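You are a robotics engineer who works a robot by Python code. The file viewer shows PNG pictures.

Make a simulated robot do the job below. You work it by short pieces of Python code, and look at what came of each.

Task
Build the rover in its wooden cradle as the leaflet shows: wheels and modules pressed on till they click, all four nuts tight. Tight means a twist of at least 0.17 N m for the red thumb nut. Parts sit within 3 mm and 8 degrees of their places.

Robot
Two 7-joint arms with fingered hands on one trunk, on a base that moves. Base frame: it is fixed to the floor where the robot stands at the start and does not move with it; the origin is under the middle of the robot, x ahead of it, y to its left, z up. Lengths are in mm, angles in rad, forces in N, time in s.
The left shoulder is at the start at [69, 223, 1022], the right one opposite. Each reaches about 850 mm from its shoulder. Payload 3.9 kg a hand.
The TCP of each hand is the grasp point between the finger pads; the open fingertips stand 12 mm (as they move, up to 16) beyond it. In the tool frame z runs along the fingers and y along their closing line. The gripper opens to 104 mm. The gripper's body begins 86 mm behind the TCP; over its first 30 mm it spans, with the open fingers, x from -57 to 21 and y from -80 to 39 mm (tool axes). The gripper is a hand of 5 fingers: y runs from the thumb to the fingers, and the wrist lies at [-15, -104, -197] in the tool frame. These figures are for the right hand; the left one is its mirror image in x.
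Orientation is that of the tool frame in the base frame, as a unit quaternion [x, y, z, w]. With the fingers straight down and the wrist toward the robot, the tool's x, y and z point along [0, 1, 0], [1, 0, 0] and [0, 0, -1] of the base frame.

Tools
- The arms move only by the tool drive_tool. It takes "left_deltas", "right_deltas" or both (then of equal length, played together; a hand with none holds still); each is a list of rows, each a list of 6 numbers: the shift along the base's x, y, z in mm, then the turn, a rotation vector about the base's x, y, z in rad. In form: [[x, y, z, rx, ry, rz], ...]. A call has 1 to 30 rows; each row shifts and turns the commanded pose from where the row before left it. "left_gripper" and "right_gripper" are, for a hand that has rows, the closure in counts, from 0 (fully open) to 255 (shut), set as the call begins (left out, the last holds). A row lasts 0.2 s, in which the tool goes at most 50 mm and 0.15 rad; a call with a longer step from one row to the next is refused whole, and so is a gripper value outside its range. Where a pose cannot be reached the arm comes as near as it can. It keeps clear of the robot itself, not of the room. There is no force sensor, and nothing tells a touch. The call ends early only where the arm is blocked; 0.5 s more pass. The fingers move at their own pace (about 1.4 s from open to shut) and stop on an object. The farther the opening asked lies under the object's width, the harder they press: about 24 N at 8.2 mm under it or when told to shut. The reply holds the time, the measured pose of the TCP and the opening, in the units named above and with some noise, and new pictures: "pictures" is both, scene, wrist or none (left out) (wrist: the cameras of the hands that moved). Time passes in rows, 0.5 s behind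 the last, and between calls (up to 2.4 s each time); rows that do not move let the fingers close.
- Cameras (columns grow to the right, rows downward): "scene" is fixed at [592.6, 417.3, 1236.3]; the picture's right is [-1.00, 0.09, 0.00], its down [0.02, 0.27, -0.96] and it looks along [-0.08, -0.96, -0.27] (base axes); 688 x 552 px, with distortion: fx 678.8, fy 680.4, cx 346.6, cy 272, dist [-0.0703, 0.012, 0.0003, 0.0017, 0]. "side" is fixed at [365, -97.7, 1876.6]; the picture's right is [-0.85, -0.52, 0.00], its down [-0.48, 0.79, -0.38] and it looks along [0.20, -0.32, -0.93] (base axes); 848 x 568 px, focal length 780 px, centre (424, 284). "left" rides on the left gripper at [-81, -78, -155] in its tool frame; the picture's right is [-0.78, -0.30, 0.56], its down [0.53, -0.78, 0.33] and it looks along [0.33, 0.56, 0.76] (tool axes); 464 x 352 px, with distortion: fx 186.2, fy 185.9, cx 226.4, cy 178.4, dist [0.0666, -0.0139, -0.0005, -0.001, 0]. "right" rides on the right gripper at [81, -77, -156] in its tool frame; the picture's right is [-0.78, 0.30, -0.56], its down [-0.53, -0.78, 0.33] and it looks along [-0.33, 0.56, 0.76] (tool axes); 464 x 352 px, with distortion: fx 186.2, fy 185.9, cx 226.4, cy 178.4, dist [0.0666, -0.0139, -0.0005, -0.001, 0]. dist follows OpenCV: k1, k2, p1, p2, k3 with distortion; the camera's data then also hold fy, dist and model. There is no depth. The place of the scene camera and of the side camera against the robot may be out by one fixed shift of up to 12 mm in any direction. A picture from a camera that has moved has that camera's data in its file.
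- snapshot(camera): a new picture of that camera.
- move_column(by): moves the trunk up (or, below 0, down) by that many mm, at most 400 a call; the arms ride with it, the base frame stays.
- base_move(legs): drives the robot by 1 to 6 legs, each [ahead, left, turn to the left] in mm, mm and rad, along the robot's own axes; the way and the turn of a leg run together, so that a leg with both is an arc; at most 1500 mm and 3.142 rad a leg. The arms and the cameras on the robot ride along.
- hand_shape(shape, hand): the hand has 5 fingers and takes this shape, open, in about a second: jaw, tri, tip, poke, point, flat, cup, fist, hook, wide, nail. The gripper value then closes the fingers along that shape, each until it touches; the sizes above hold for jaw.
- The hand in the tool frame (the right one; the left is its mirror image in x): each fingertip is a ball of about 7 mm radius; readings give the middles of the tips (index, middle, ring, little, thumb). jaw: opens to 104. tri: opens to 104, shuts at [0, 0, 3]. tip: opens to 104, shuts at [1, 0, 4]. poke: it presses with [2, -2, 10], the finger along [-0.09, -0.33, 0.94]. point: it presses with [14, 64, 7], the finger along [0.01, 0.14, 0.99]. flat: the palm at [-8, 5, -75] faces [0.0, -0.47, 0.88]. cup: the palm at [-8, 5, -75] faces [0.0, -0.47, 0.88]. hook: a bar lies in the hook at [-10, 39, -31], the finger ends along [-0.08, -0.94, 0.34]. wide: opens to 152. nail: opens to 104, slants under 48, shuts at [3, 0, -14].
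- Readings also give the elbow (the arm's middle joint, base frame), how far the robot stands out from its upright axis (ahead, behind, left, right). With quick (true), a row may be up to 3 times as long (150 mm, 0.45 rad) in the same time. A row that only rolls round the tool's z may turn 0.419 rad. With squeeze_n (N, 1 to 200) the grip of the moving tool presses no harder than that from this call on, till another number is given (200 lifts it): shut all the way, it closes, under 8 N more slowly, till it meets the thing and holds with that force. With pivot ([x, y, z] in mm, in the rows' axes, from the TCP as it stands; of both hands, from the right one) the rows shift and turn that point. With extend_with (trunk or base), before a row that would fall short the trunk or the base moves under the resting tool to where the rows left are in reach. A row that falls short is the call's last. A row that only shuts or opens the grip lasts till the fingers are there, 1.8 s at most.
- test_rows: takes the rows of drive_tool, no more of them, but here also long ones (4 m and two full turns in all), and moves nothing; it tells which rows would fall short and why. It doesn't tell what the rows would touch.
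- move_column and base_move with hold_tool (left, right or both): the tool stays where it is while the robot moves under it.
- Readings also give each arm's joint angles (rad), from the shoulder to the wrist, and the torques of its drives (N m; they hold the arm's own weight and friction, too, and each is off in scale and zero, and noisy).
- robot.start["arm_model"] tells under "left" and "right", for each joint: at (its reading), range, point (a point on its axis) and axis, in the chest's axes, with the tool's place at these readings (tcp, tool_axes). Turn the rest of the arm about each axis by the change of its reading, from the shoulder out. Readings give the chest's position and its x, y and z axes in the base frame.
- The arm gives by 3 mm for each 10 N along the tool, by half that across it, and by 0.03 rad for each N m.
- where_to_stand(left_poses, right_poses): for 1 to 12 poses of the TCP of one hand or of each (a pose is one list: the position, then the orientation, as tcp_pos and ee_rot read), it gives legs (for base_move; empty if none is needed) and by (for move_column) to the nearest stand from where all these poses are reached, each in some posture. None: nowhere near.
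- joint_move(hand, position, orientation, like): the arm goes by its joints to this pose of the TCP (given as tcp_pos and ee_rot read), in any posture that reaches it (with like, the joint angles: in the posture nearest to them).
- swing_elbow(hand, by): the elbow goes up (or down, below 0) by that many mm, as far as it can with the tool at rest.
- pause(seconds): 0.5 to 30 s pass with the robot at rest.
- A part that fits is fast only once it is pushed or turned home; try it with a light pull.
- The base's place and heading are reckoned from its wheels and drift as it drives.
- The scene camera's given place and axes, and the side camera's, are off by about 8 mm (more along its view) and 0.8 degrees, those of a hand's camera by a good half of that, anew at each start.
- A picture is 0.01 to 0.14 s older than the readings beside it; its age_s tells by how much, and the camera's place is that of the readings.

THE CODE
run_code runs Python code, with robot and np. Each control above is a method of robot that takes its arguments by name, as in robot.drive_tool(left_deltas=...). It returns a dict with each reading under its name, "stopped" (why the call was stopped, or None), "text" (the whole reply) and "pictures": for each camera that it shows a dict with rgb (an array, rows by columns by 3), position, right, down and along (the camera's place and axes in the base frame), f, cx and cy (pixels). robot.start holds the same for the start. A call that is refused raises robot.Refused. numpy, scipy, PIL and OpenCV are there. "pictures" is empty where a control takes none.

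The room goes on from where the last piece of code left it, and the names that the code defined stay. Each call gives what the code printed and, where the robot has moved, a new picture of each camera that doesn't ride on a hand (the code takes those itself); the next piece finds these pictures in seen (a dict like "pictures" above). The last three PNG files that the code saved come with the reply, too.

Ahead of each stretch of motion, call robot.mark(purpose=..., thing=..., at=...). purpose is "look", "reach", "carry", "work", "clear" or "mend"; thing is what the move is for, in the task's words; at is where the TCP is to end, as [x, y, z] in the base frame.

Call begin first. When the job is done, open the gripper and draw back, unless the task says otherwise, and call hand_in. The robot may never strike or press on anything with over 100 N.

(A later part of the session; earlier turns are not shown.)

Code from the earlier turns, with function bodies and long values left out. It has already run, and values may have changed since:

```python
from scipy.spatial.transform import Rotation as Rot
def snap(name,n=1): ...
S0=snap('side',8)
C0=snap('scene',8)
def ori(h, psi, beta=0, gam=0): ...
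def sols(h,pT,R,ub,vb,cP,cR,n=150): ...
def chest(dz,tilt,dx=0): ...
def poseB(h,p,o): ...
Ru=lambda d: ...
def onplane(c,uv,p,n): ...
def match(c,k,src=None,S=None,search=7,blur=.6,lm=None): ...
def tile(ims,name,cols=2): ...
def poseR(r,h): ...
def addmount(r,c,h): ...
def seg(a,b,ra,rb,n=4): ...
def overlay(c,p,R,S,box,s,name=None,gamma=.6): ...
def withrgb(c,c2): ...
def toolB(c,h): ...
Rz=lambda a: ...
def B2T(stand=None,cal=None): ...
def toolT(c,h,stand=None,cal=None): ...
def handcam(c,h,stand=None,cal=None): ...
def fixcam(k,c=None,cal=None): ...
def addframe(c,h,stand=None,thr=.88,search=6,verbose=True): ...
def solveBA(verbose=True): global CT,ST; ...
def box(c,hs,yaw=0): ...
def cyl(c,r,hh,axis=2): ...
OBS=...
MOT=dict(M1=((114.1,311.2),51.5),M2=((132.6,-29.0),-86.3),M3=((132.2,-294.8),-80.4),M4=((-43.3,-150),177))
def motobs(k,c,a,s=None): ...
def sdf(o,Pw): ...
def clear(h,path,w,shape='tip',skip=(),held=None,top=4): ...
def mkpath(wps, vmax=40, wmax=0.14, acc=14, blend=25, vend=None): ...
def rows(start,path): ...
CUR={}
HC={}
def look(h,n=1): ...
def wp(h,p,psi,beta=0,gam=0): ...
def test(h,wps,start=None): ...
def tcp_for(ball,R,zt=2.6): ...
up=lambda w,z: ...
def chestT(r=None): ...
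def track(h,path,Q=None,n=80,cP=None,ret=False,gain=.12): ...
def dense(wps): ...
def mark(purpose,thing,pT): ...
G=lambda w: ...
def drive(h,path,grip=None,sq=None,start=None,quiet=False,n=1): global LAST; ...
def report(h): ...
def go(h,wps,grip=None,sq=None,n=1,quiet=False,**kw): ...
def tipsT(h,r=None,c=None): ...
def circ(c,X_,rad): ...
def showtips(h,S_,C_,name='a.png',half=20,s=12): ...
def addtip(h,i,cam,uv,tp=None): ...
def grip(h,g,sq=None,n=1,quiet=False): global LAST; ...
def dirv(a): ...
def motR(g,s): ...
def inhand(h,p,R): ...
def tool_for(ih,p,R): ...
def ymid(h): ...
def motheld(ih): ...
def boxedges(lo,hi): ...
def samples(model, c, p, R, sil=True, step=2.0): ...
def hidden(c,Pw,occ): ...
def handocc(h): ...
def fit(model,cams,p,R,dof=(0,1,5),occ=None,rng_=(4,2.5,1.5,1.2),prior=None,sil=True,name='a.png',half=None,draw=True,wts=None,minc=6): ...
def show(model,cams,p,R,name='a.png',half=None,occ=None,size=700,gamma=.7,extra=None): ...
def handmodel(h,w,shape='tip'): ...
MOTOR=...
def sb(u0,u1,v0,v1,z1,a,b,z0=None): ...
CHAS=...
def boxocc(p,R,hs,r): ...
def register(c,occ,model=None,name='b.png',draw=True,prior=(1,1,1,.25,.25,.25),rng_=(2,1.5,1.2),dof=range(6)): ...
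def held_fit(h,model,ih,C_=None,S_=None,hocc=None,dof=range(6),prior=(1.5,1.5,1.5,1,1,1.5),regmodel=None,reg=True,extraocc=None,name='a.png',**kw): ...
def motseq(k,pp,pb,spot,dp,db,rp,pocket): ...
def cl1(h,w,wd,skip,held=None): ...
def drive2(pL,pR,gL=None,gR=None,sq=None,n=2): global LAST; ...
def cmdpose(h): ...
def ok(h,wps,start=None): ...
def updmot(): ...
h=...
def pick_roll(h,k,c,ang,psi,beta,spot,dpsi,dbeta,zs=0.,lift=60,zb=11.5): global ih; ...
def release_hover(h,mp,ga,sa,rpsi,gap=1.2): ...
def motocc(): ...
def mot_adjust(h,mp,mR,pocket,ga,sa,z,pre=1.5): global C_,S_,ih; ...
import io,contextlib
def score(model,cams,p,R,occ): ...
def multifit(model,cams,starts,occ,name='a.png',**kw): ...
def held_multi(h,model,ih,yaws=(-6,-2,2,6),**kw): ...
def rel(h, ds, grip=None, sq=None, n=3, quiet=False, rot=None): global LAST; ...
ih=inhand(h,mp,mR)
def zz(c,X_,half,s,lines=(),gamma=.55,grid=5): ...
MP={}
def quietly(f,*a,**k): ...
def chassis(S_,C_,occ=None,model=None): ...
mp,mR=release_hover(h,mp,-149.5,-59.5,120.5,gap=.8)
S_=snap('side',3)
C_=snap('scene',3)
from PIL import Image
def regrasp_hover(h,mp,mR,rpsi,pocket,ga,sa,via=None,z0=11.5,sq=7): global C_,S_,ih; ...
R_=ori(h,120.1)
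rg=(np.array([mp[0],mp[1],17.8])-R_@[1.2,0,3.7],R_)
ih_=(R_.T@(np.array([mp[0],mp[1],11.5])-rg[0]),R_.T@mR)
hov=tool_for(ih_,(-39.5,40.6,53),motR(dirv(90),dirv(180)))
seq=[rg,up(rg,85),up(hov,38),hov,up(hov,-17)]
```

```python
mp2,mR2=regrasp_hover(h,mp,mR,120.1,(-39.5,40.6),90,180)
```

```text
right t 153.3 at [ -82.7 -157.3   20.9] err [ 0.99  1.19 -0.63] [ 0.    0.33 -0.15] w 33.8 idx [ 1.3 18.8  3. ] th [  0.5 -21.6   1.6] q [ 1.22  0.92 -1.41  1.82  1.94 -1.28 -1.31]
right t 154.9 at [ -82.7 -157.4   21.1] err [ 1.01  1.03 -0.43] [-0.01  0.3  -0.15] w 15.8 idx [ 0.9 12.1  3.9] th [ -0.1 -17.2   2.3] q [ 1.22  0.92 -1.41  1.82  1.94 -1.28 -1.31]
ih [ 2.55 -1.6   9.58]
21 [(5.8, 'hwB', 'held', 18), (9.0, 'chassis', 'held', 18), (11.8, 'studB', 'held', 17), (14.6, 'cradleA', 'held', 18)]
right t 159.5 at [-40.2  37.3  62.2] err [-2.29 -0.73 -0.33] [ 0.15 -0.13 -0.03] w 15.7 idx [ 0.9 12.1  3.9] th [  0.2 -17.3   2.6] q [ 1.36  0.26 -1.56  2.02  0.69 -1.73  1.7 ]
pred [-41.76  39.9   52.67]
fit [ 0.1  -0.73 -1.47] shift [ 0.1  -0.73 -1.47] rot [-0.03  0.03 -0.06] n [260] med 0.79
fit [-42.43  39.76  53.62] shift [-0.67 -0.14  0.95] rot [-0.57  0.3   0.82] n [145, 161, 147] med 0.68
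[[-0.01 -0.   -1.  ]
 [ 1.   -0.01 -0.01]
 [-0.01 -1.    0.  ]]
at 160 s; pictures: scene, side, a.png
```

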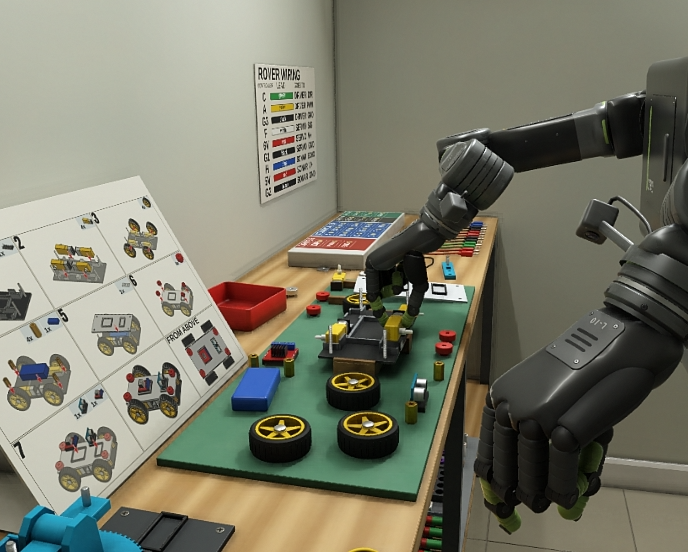

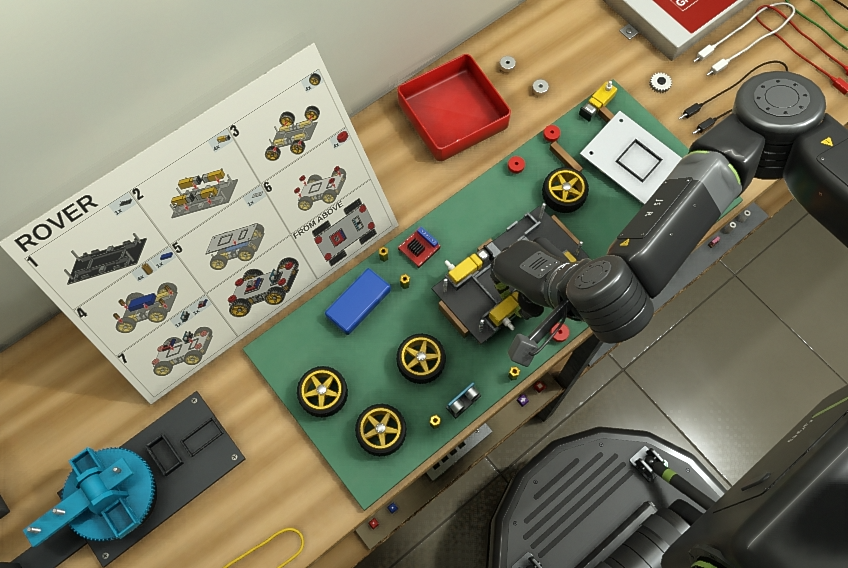

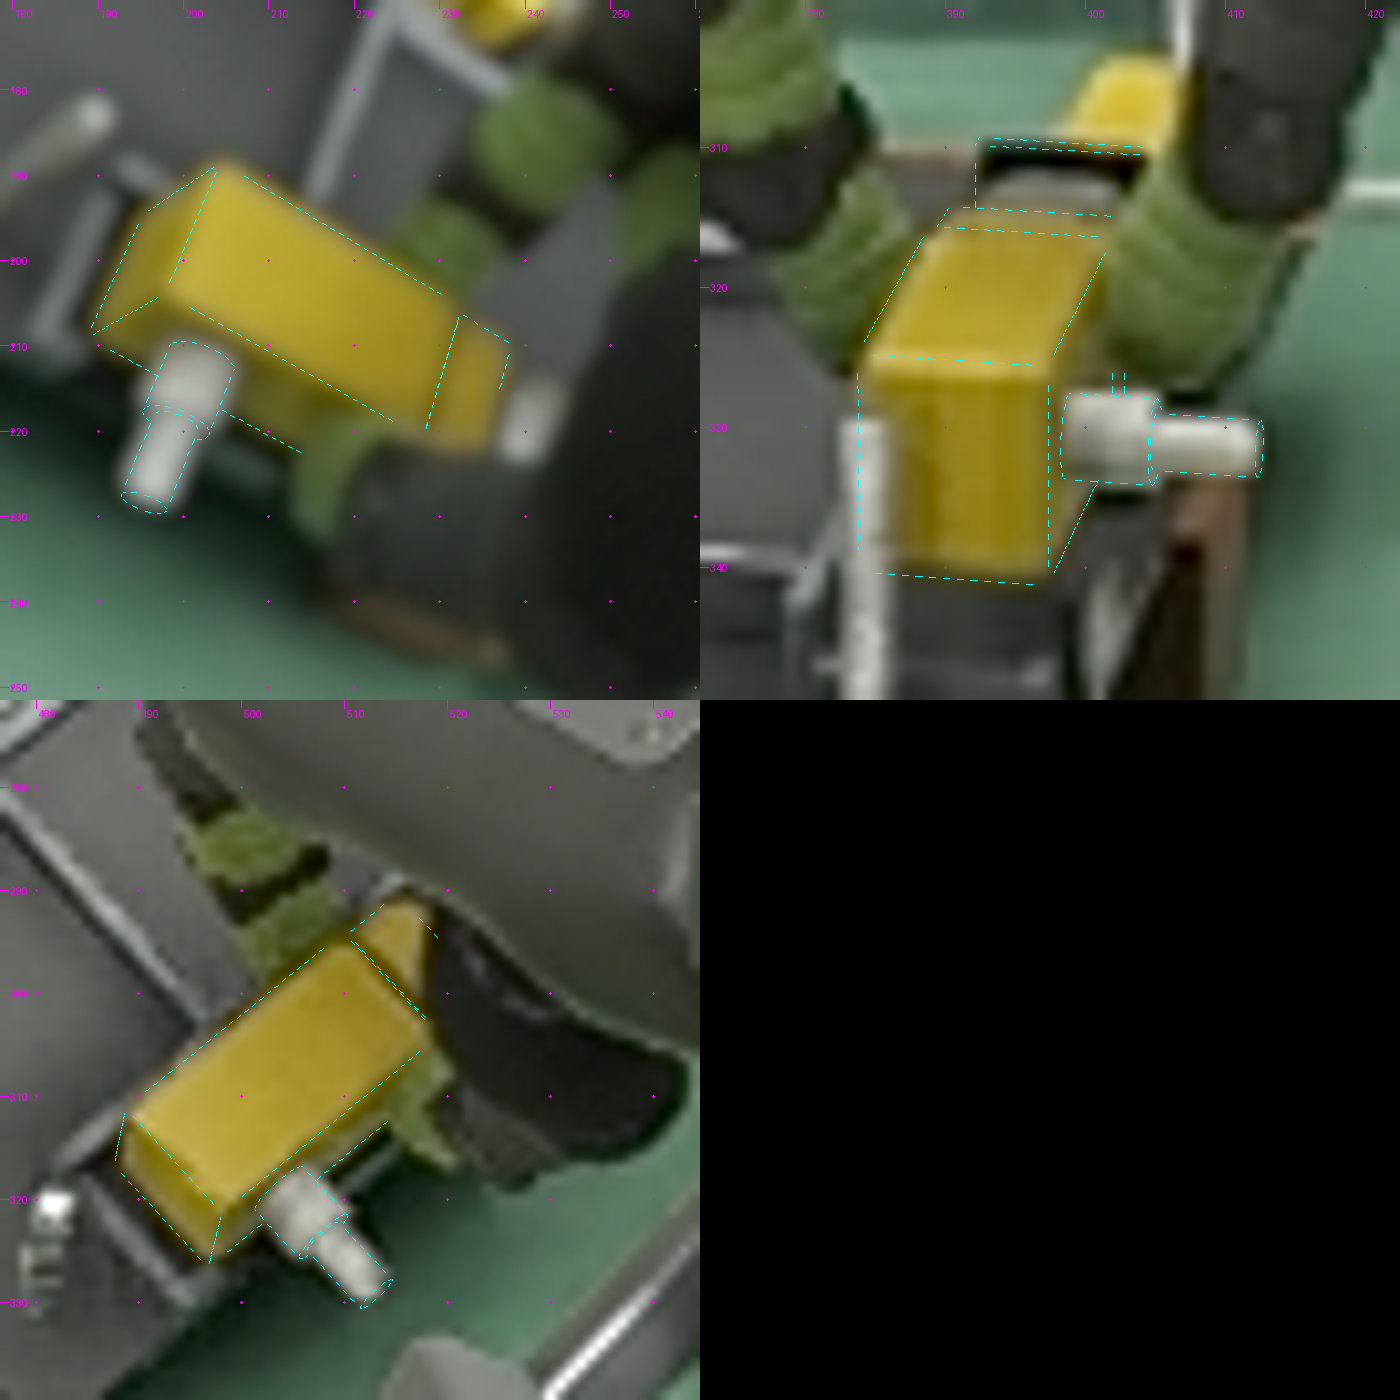

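```python
mp2,mR2=mot_adjust(h,mp2,mR2,(-40.2,40.5),90.4,180.4,46.5)
```

```text
right t 160.2 at [-38.5  37.9  54.1] err [-0.45 -0.04 -1.01] [-0.33  0.14  0.01] w 14.4 idx [ 0.9 12.1  3.9] th [  0.8 -16.7   2.8] q [ 1.35  0.26 -1.57  2.    0.67 -1.72  1.7 ]
pred [-40.67  40.41  45.48]
fit [ 0.68 -0.78 -2.76] shift [ 0.68 -0.78 -2.76] rot [-0.    0.01 -0.2 ] n [239] med 0.7
fit [-40.51  40.25  45.58] shift [ 0.16 -0.16  0.1 ] rot [-1.05 -0.24 -1.96] n [151, 162, 147] med 0.61
off deg [-1.5 -0.  -2. ]
at 160 s; pictures: scene, side, a.png
```

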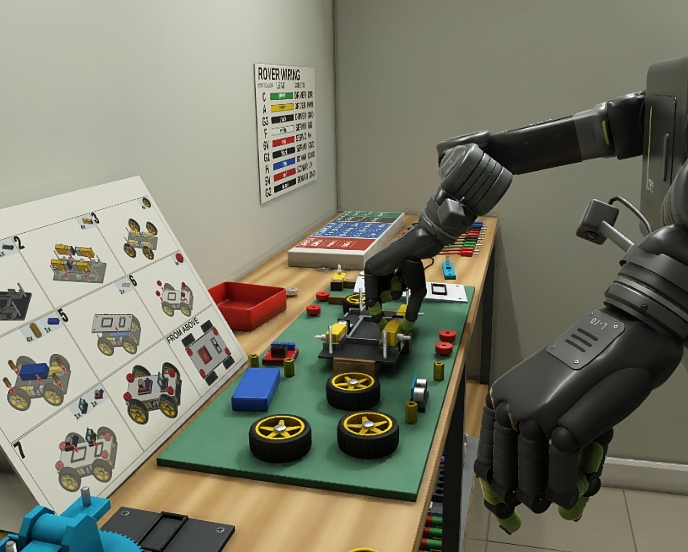

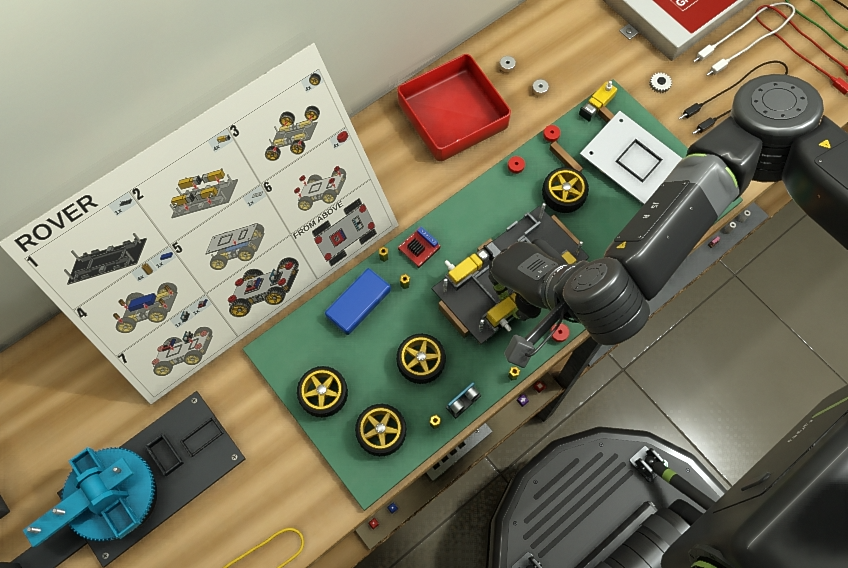

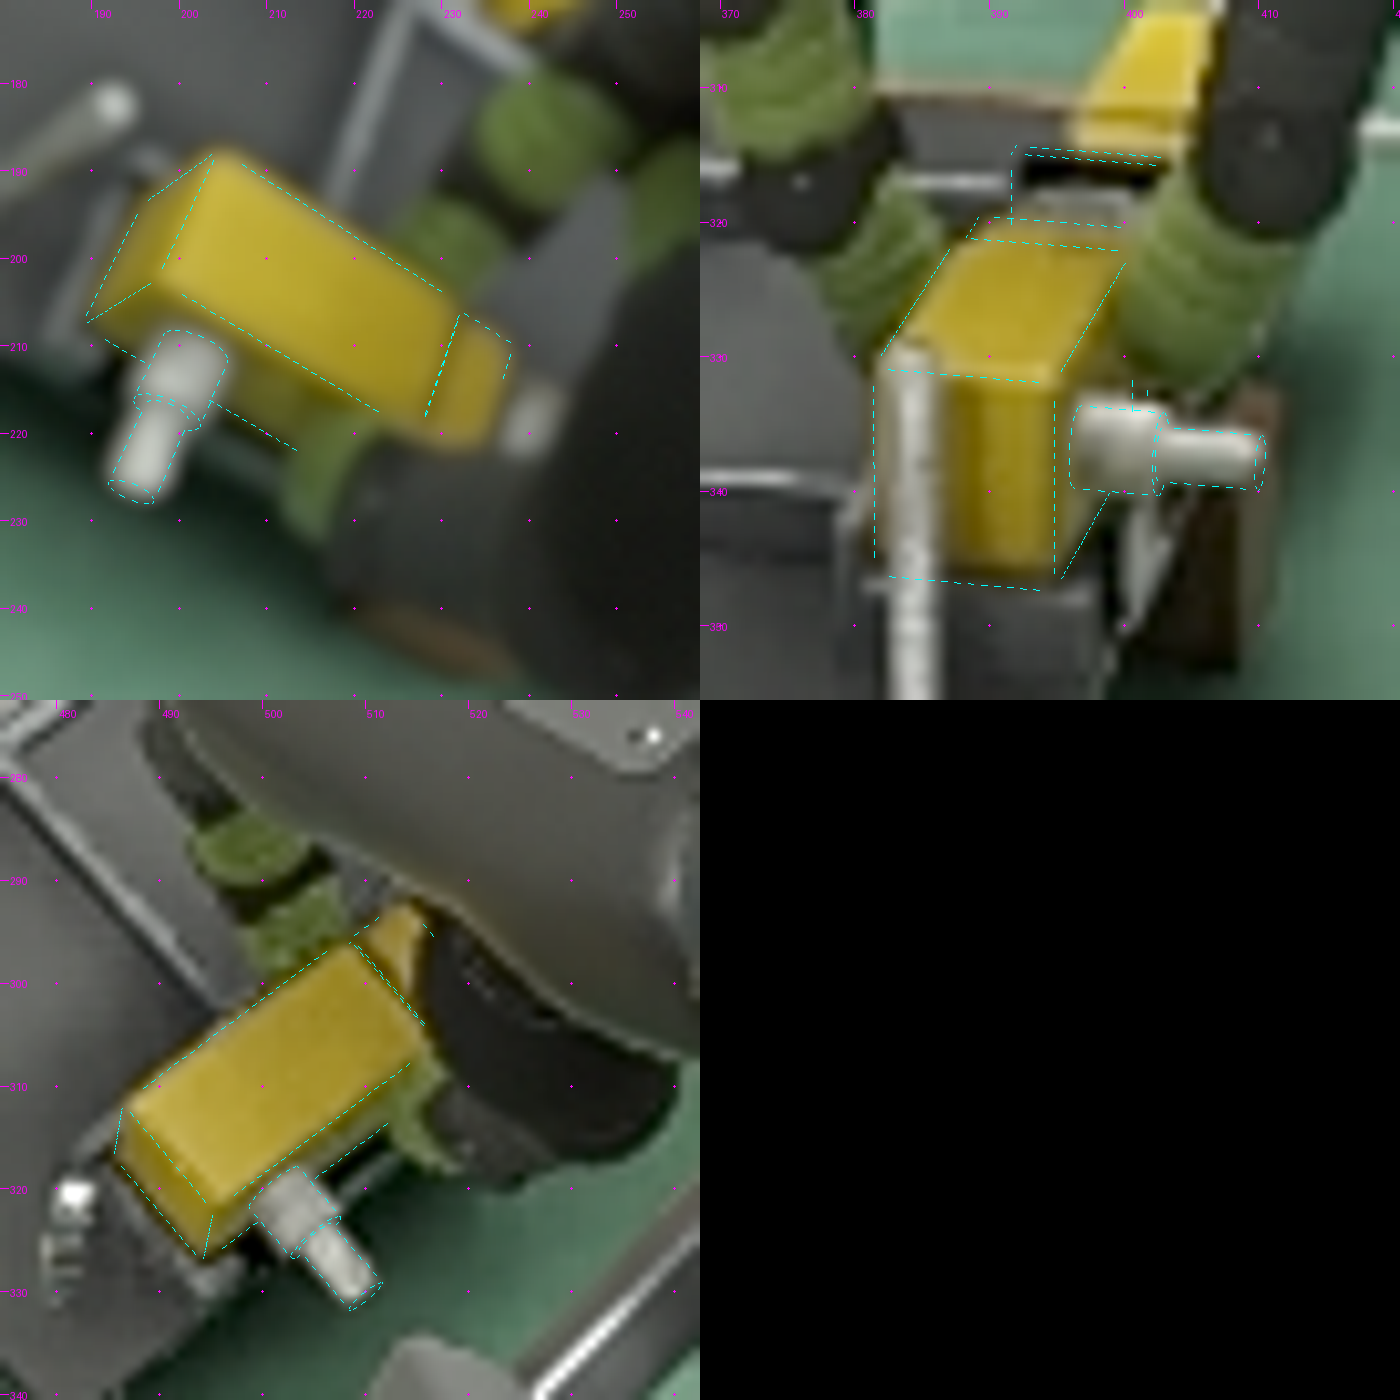

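```python
ih=inhand(h,mp2,mR2)
rel(h,[(.7,.3,0,.8,0,1.6),(0,0,-2),(0,0,-3),(0,0,-3),(0,0,-1.8)],n=4)
S_=snap('side',3); C_=snap('scene',3)
mp2,mR2=held_fit(h,MOTOR,ih,C_,S_,hocc=((33,11,9),9),extraocc=motocc(),prior=(2,2,2,2,2,3),rng_=(2.5,2,1.5,1.2,1.2)); print(mR2.round(3))
```

```text
right t 161.5 at [-37.1  39.6  48.1] err [0.25 1.36 2.78] [-0.06  0.15  0.04] w 14.5 idx [ 0.9 12.1  3.9] th [  0.8 -16.7   2.8] q [ 1.33  0.27 -1.57  2.    0.65 -1.67  1.68]
pred [-39.18  42.05  39.62]
fit [ 0.47  0.35 -2.92] shift [ 0.47  0.35 -2.92] rot [ 0.01 -0.    0.01] n [240] med 0.68
fit [-38.83  42.34  41.08] shift [0.35 0.29 1.46] rot [8.45 0.59 1.6 ] n [149, 151, 150] med 0.59
[[-0.03 -0.01 -1.  ]
 [ 0.99  0.14 -0.03]
 [ 0.14 -0.99  0.01]]
at 162 s; pictures: scene, side, a.png
```

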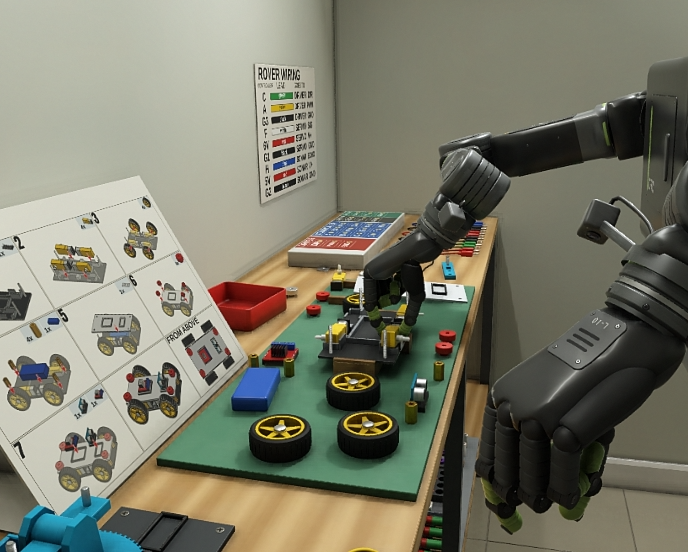

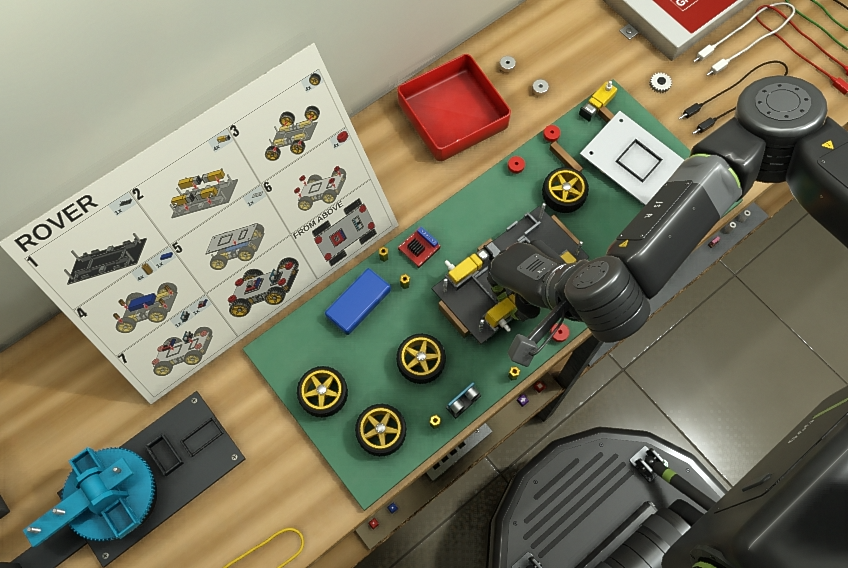

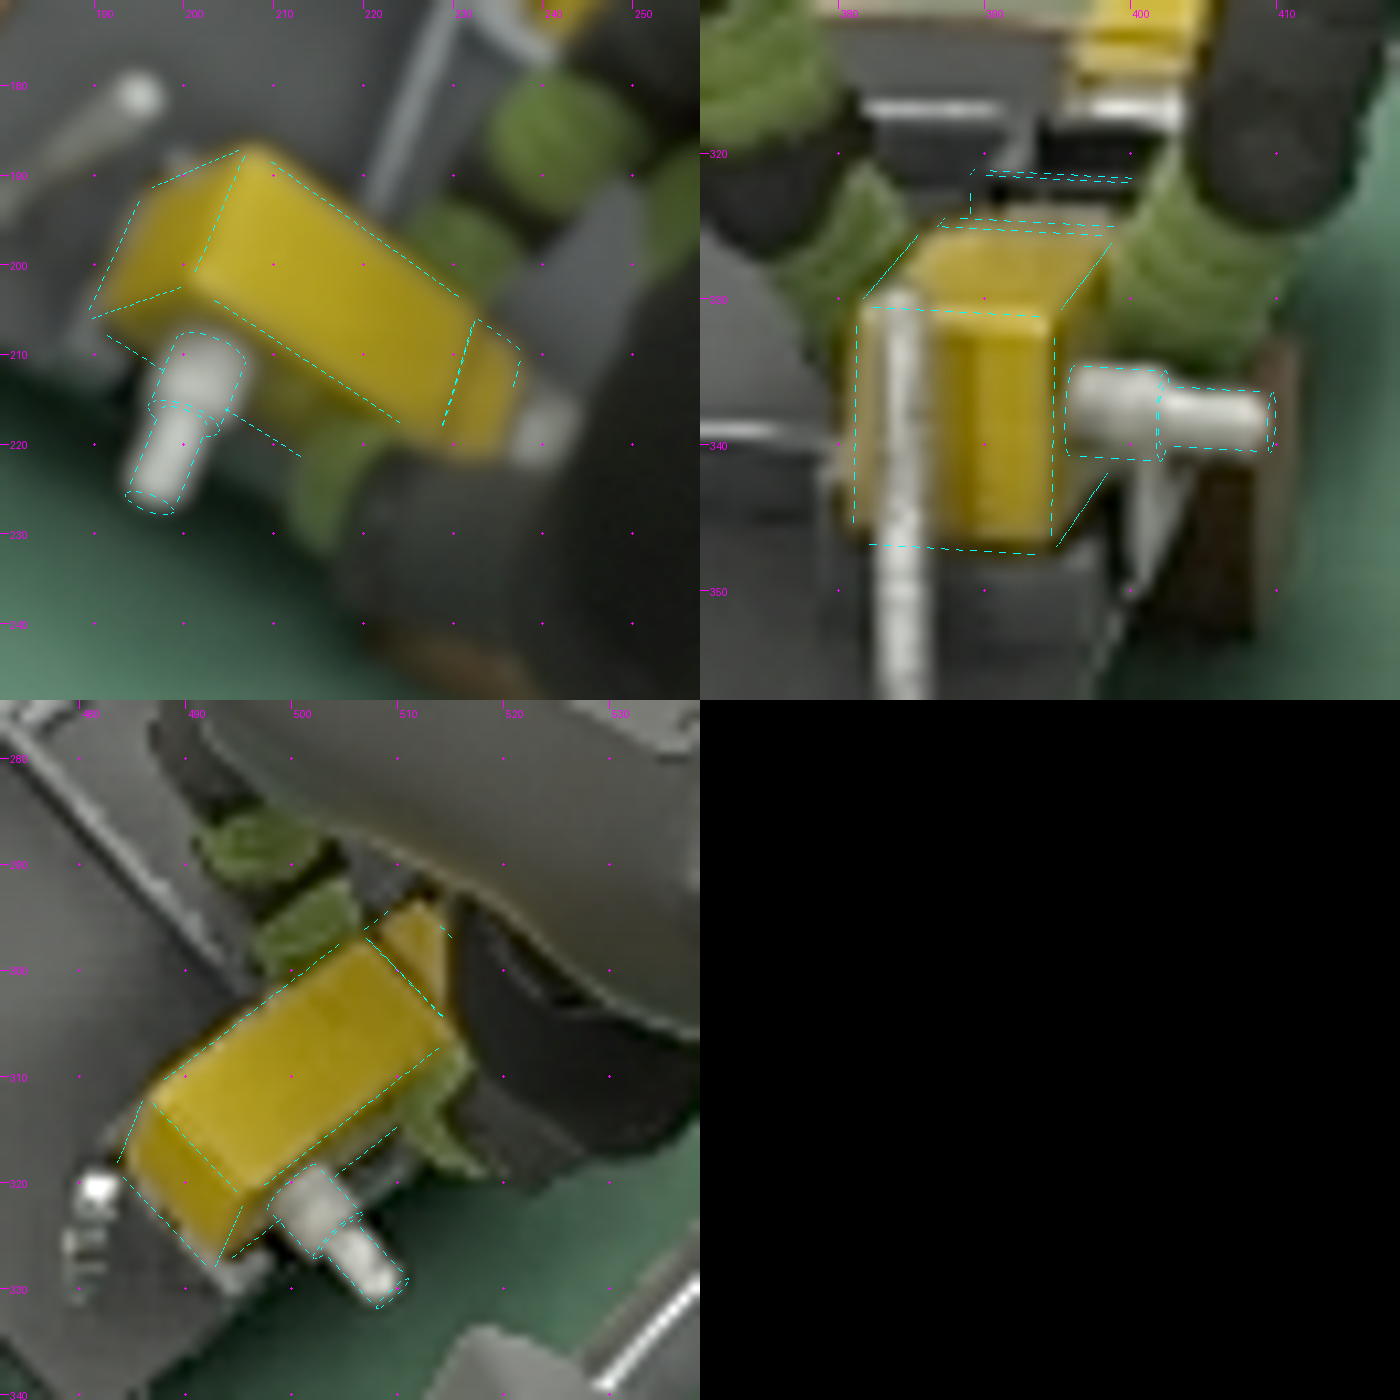

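```python
ih=inhand(h,mp2,mR2)
mark('work','motor',CUR[h][0]+[-.6,-2,-3])
rel(h,[(-.6,-.5,2.5),(0,-.3,0,-3,0,-.8),(0,0,-1.5,-3,0,0),(0,.3,-2)],n=4)
S_=snap('side',3); C_=snap('scene',3)
mp2,mR2=held_multi(h,MOTOR,ih,yaws=(-2,0,2)); print(mp2,mR2.round(3))
```

```text
right t 162.7 at [-37.7  39.4  48.2] err [0.26 1.65 3.88] [ 0.06  0.03 -0.15] w 15.5 idx [ 0.9 12.1  3.9] th [  0.6 -16.6   3.5] q [ 1.35  0.21 -1.59  1.96  0.68 -1.76  1.66]
[np.float64(115.7), np.float64(115.0), np.float64(115.0)]
[-39.82  41.28  40.61] [[ 0.01 -0.02 -1.  ]
 [ 0.99  0.12  0.01]
 [ 0.12 -0.99  0.02]]
at 163 s; pictures: scene, side, a.png
```

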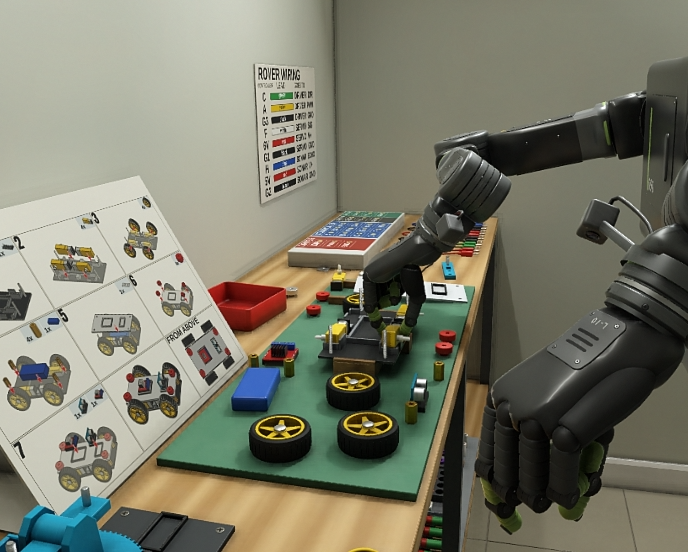

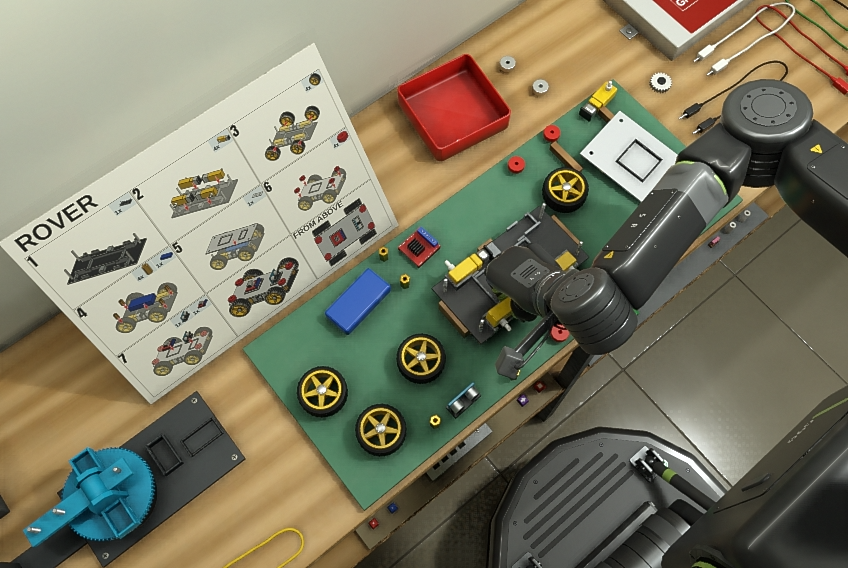

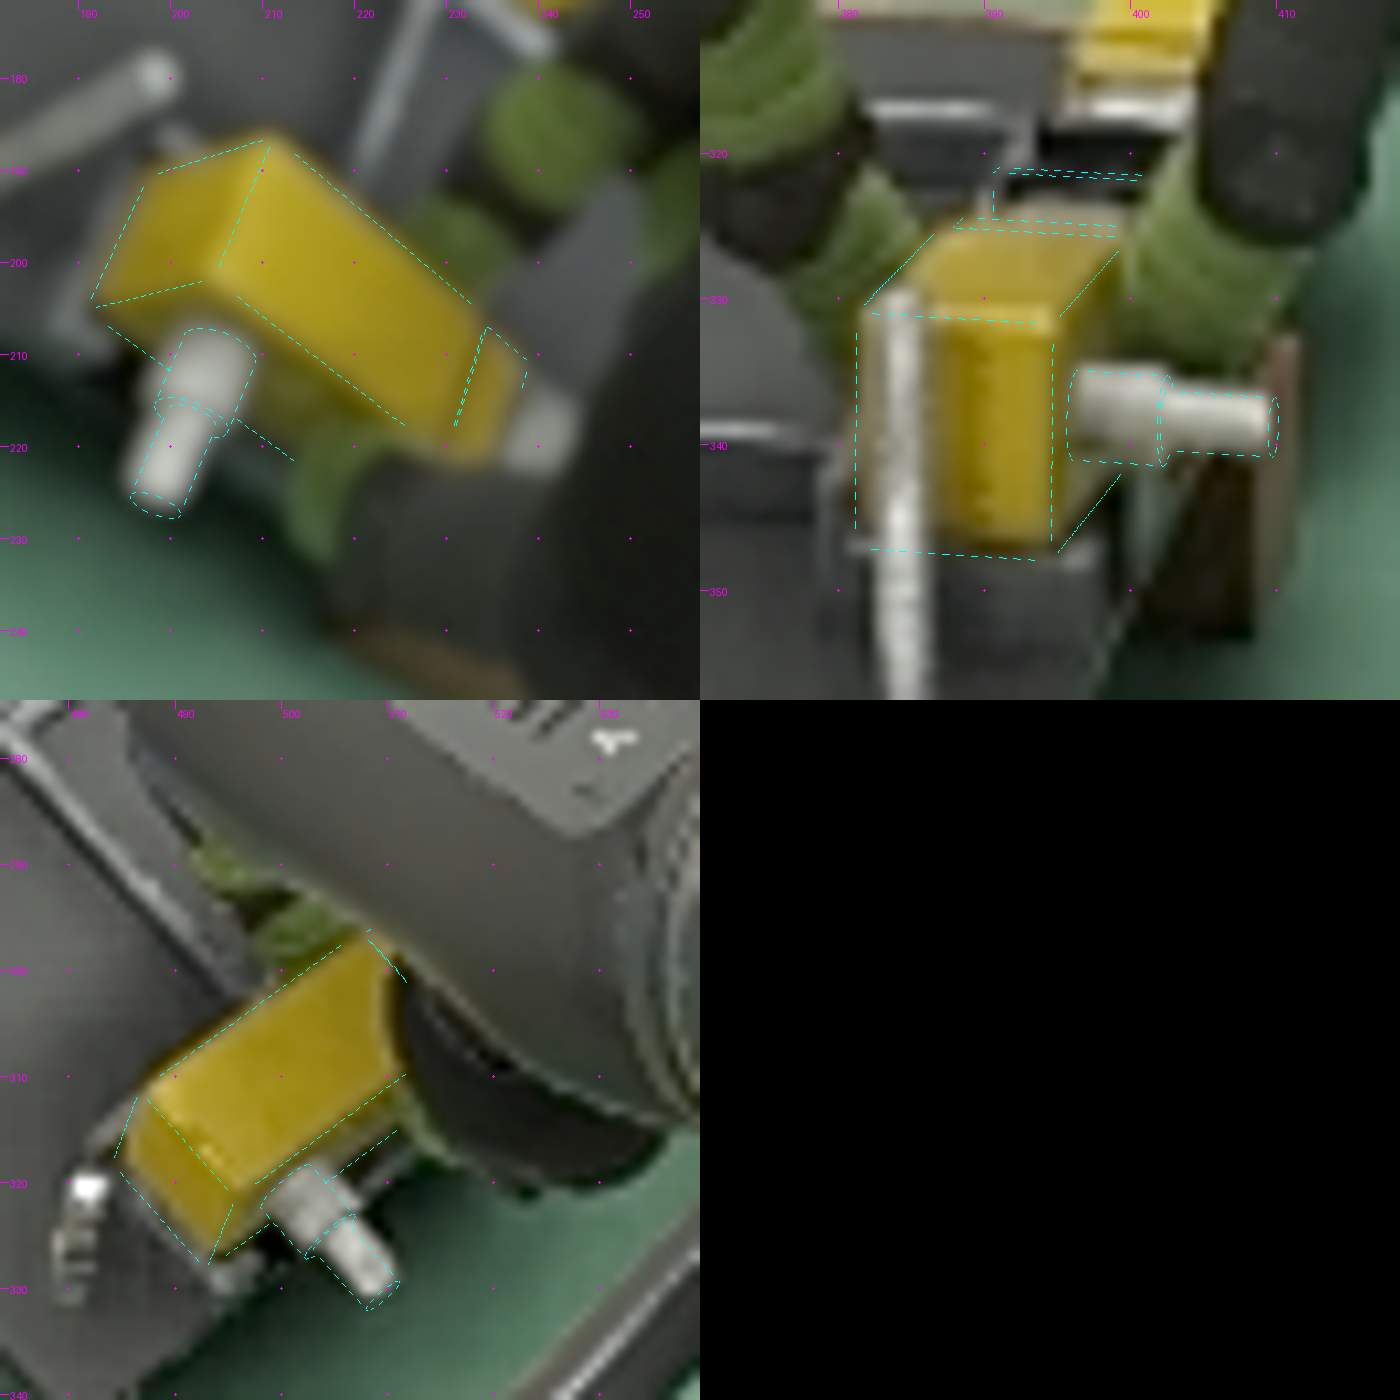

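```python
ih=inhand(h,mp2,mR2)
rel(h,[(0,-.6,4),(0,-1.0,.3),(0,0,0),(0,0,-2.5),(0,0,-2.5),(0,.4,-1.5)],n=4)
S_=snap('side',3); C_=snap('scene',3)
p_=CUR[h][0]+CUR[h][1]@ih[0]; R_=CUR[h][1]@ih[1]
mp2,mR2=multifit(MOTOR,[handcam(HC[h],h),fixcam('C',C_),fixcam('S',S_)],[(p_,R_),(np.array([-39.8,40.5,36]),motR(dirv(90),dirv(180))),(p_,Ru(-4)@R_)],handocc(h),dof=range(6),sil=False,prior=(3,3,3,4,4,5),rng_=(3,2,1.5,1.2)); print(mp2,mR2.round(3))
```

```text
right t 164.0 at [-36.8  36.6  46.3] err [1.13 0.08 4.2 ] [ 0.09 -0.09 -0.12] w 15.5 idx [ 0.9 12.1  3.9] th [  0.9 -17.    3.2] q [ 1.35  0.21 -1.6   1.96  0.67 -1.76  1.66]
[np.float64(111.3), np.float64(110.3), np.float64(107.4)]
[-38.49  40.51  36.41] [[-0.05 -0.03 -1.  ]
 [ 0.99  0.08 -0.06]
 [ 0.08 -1.    0.03]]
at 164 s; pictures: scene, side, a.png
```

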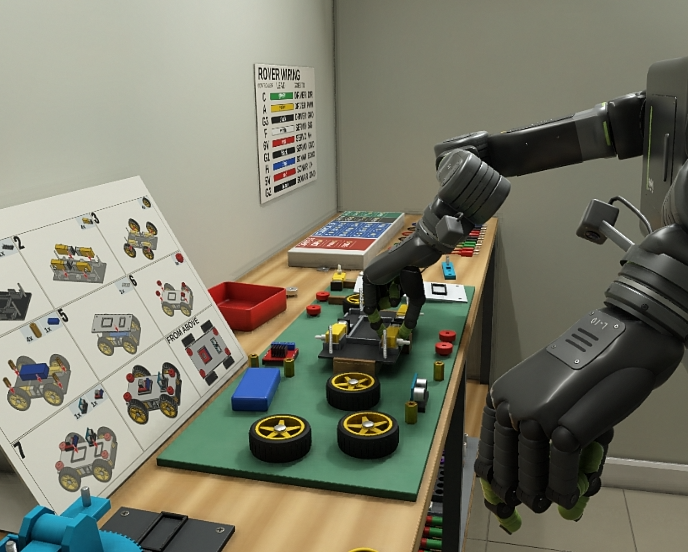

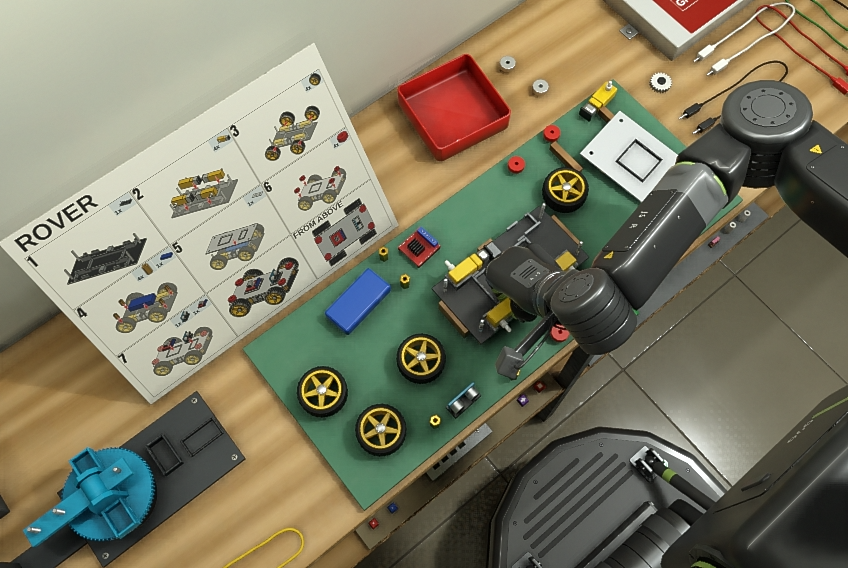

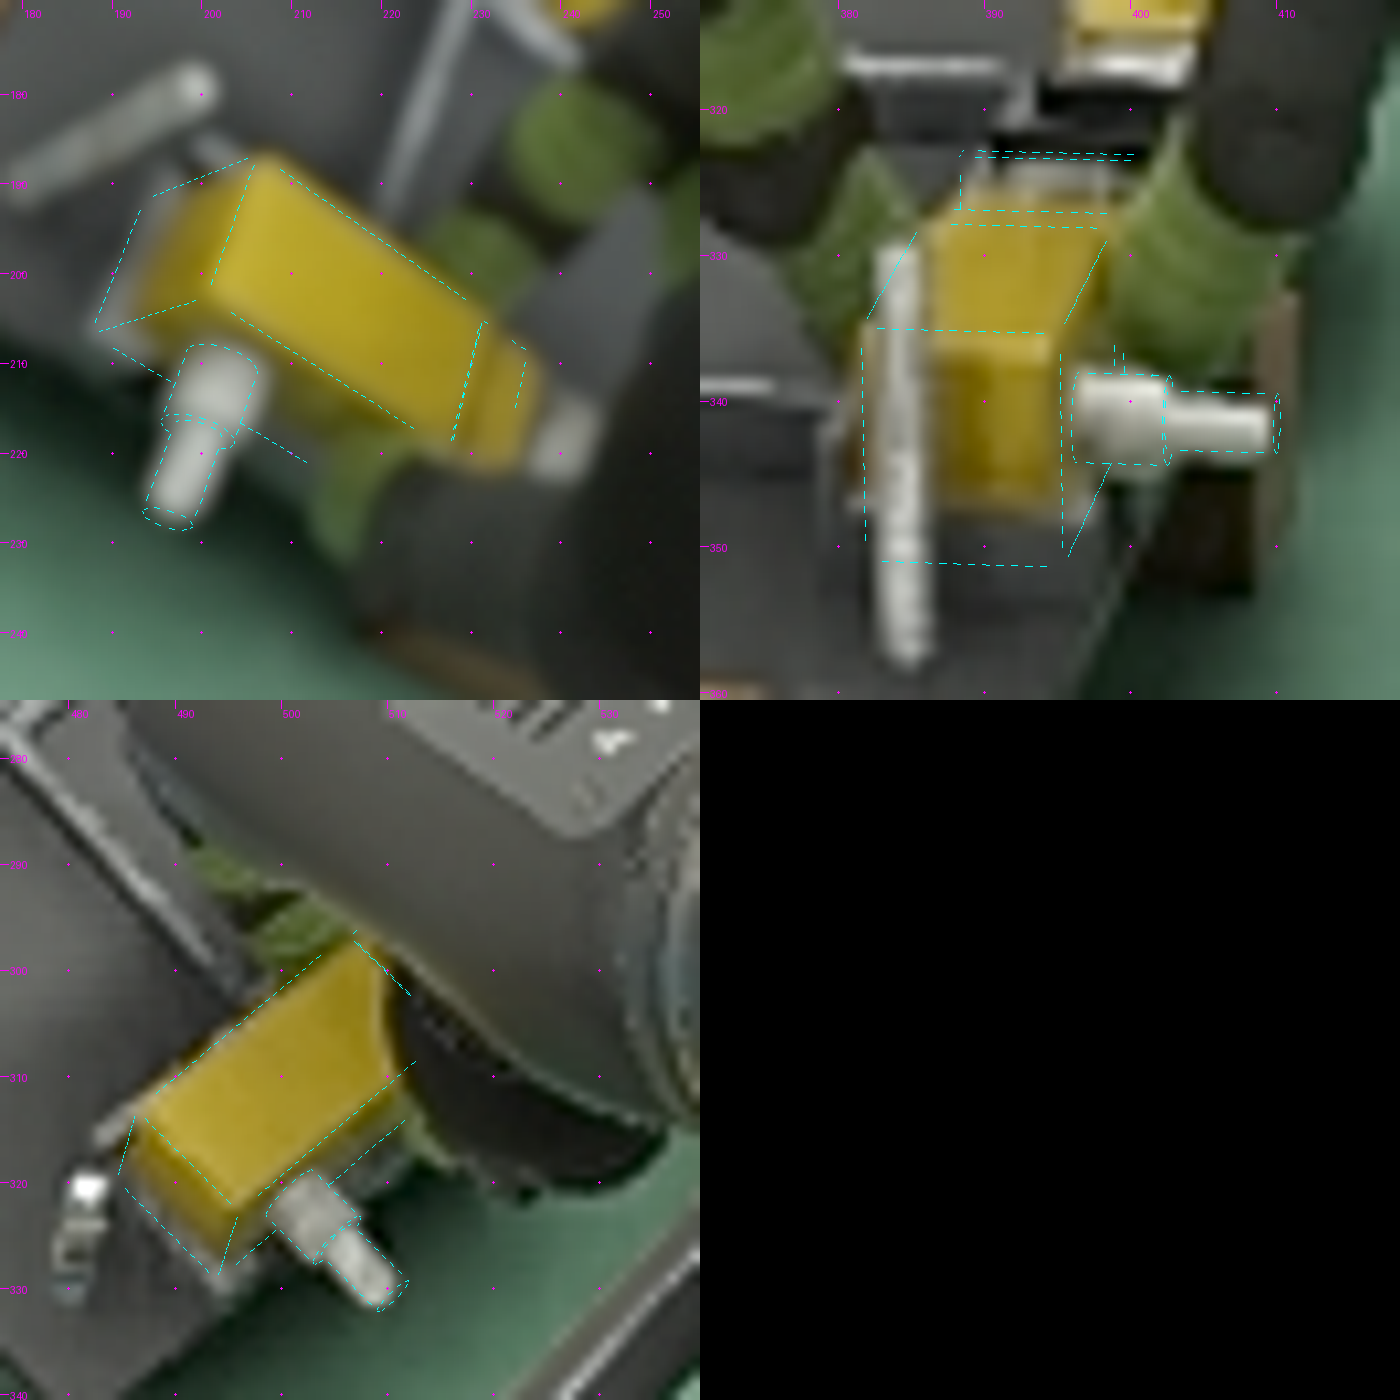

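```python
def wallocc():
    o=[]
    for m in CHAS:
        if m[0]=='b':
            lo,hi=np.array(m[1]),np.array(m[2]); top=hi[2]
            for u_ in np.arange(lo[0]+1.5,hi[0]-1.4,2.5):
                for v_ in np.arange(lo[1]+1.5,hi[1]-1.4,2.5):
                    for z_ in np.arange(top-1.5,24,-2.5): o.append((u_,v_,z_,1.5))
    return np.array(o)
WO=wallocc(); print(len(WO))
oc=np.vstack([handocc(h),WO])
mp2,mR2=multifit(MOTOR,[handcam(HC[h],h),fixcam('C',C_),fixcam('S',S_)],[(np.array([-39.5,v_,z_]),Ru(a_)@motR(dirv(90),dirv(180))) for v_,z_,a_ in ((40,36,0),(39,37.5,0),(39,38,3),(39,39,-4))],oc,dof=range(6),sil=False,prior=(3,3,3,4,4,5),rng_=(3,2,1.5,1.2)); print(mp2,mR2.round(3))
```

```text
1232
[np.float64(116.8), np.float64(115.2), np.float64(115.1), np.float64(115.1)]
[-40.21  38.43  39.27] [[ 0.03 -0.04 -1.  ]
 [ 1.   -0.07  0.04]
 [-0.08 -1.    0.04]]
at 164 s; pictures: a.png
```

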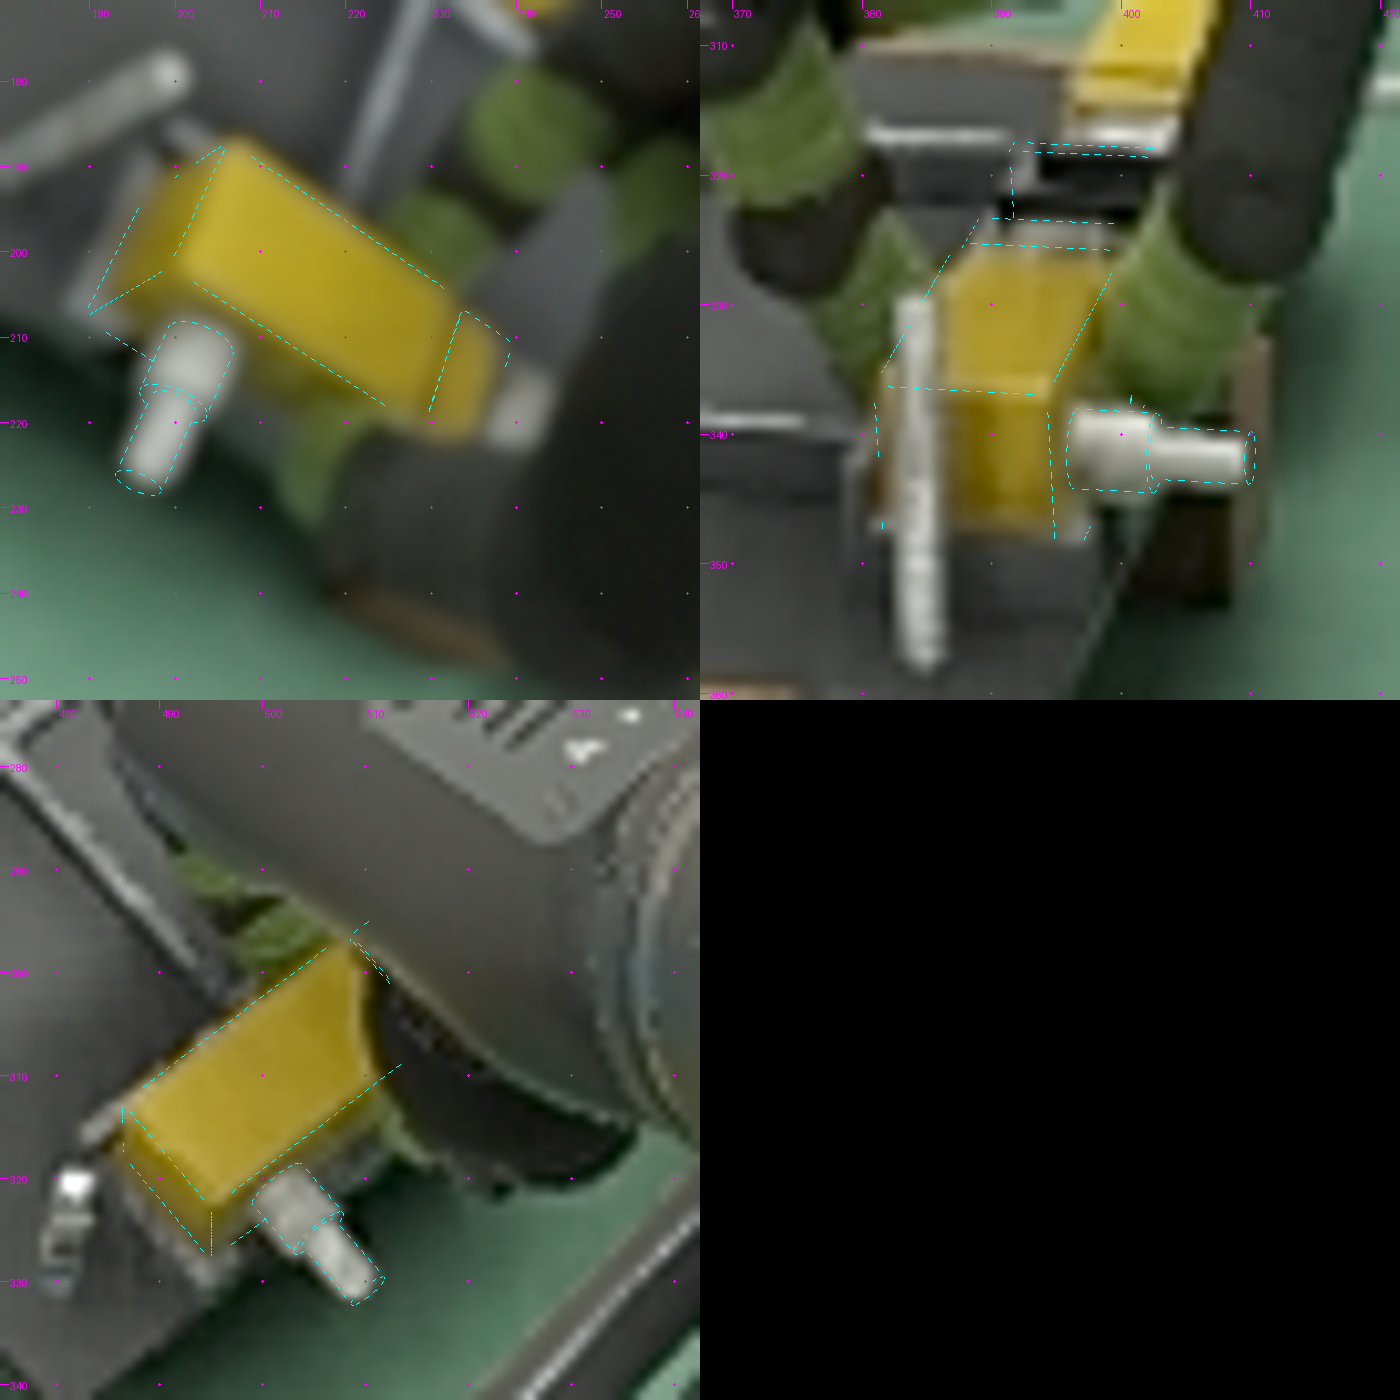

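```python
motobs('Mnl',(-39.6,40.2,36),90,180)
print(MP['M3'],MOT['M3'])
Rg=ori(h,98.8,44); g=tcp_for((132.7,-297.1,11.5),Rg,3.5)
w0=up(CUR[h],-2)
seq=[up(CUR[h],62),(np.array([60,-170,135.]),ori(h,60,25)),up(g,65),up(g,30)]
pa=mkpath([CUR[h]]+seq); print(len(pa),clear(h,pa[1:],60,top=5),clear(h,pa[-5:]+[g],80,top=6,skip=('M3','M3s')),ok(h,seq+[g]))
print(clear(h,[CUR[h]],36,top=6,skip=('Mnl',)))
```

```text
(array([ 132.72, -297.12,    9.5 ]), np.float64(-81.21080009552094)) ((np.float64(132.7311692330559), np.float64(-296.2326497927194)), -80.4)
19 [(4.6, 'M3s', 'tip', 17), (15.9, 'M3', 'tip', 17), (26.2, 'bar2', 'tip', 17), (31.6, 'deck', 'fin', 17), (34.6, 'mat', 'tip', 17)] [(4.6, 'mat', 'tip', 5), (7.1, 'deck', 'fin', 5), (12.6, 'table', 'tip', 5), (17.0, 'bar2', 'curl', 5), (30.4, 'n1', 'tip', 5), (34.8, 'deckf', 'fin', 5)] True
[(3.2, 'chassis', 'tip', 0), (8.2, 'cradleB', 'tip', 0), (12.1, 'hwB', 'tip', 0), (14.5, 'Mnls', 'tip', 0), (20.8, 'cradleA', 'tip', 0), (28.5, 'Mfl', 'fin', 0)]
at 164 s; pictures: scene, side
```

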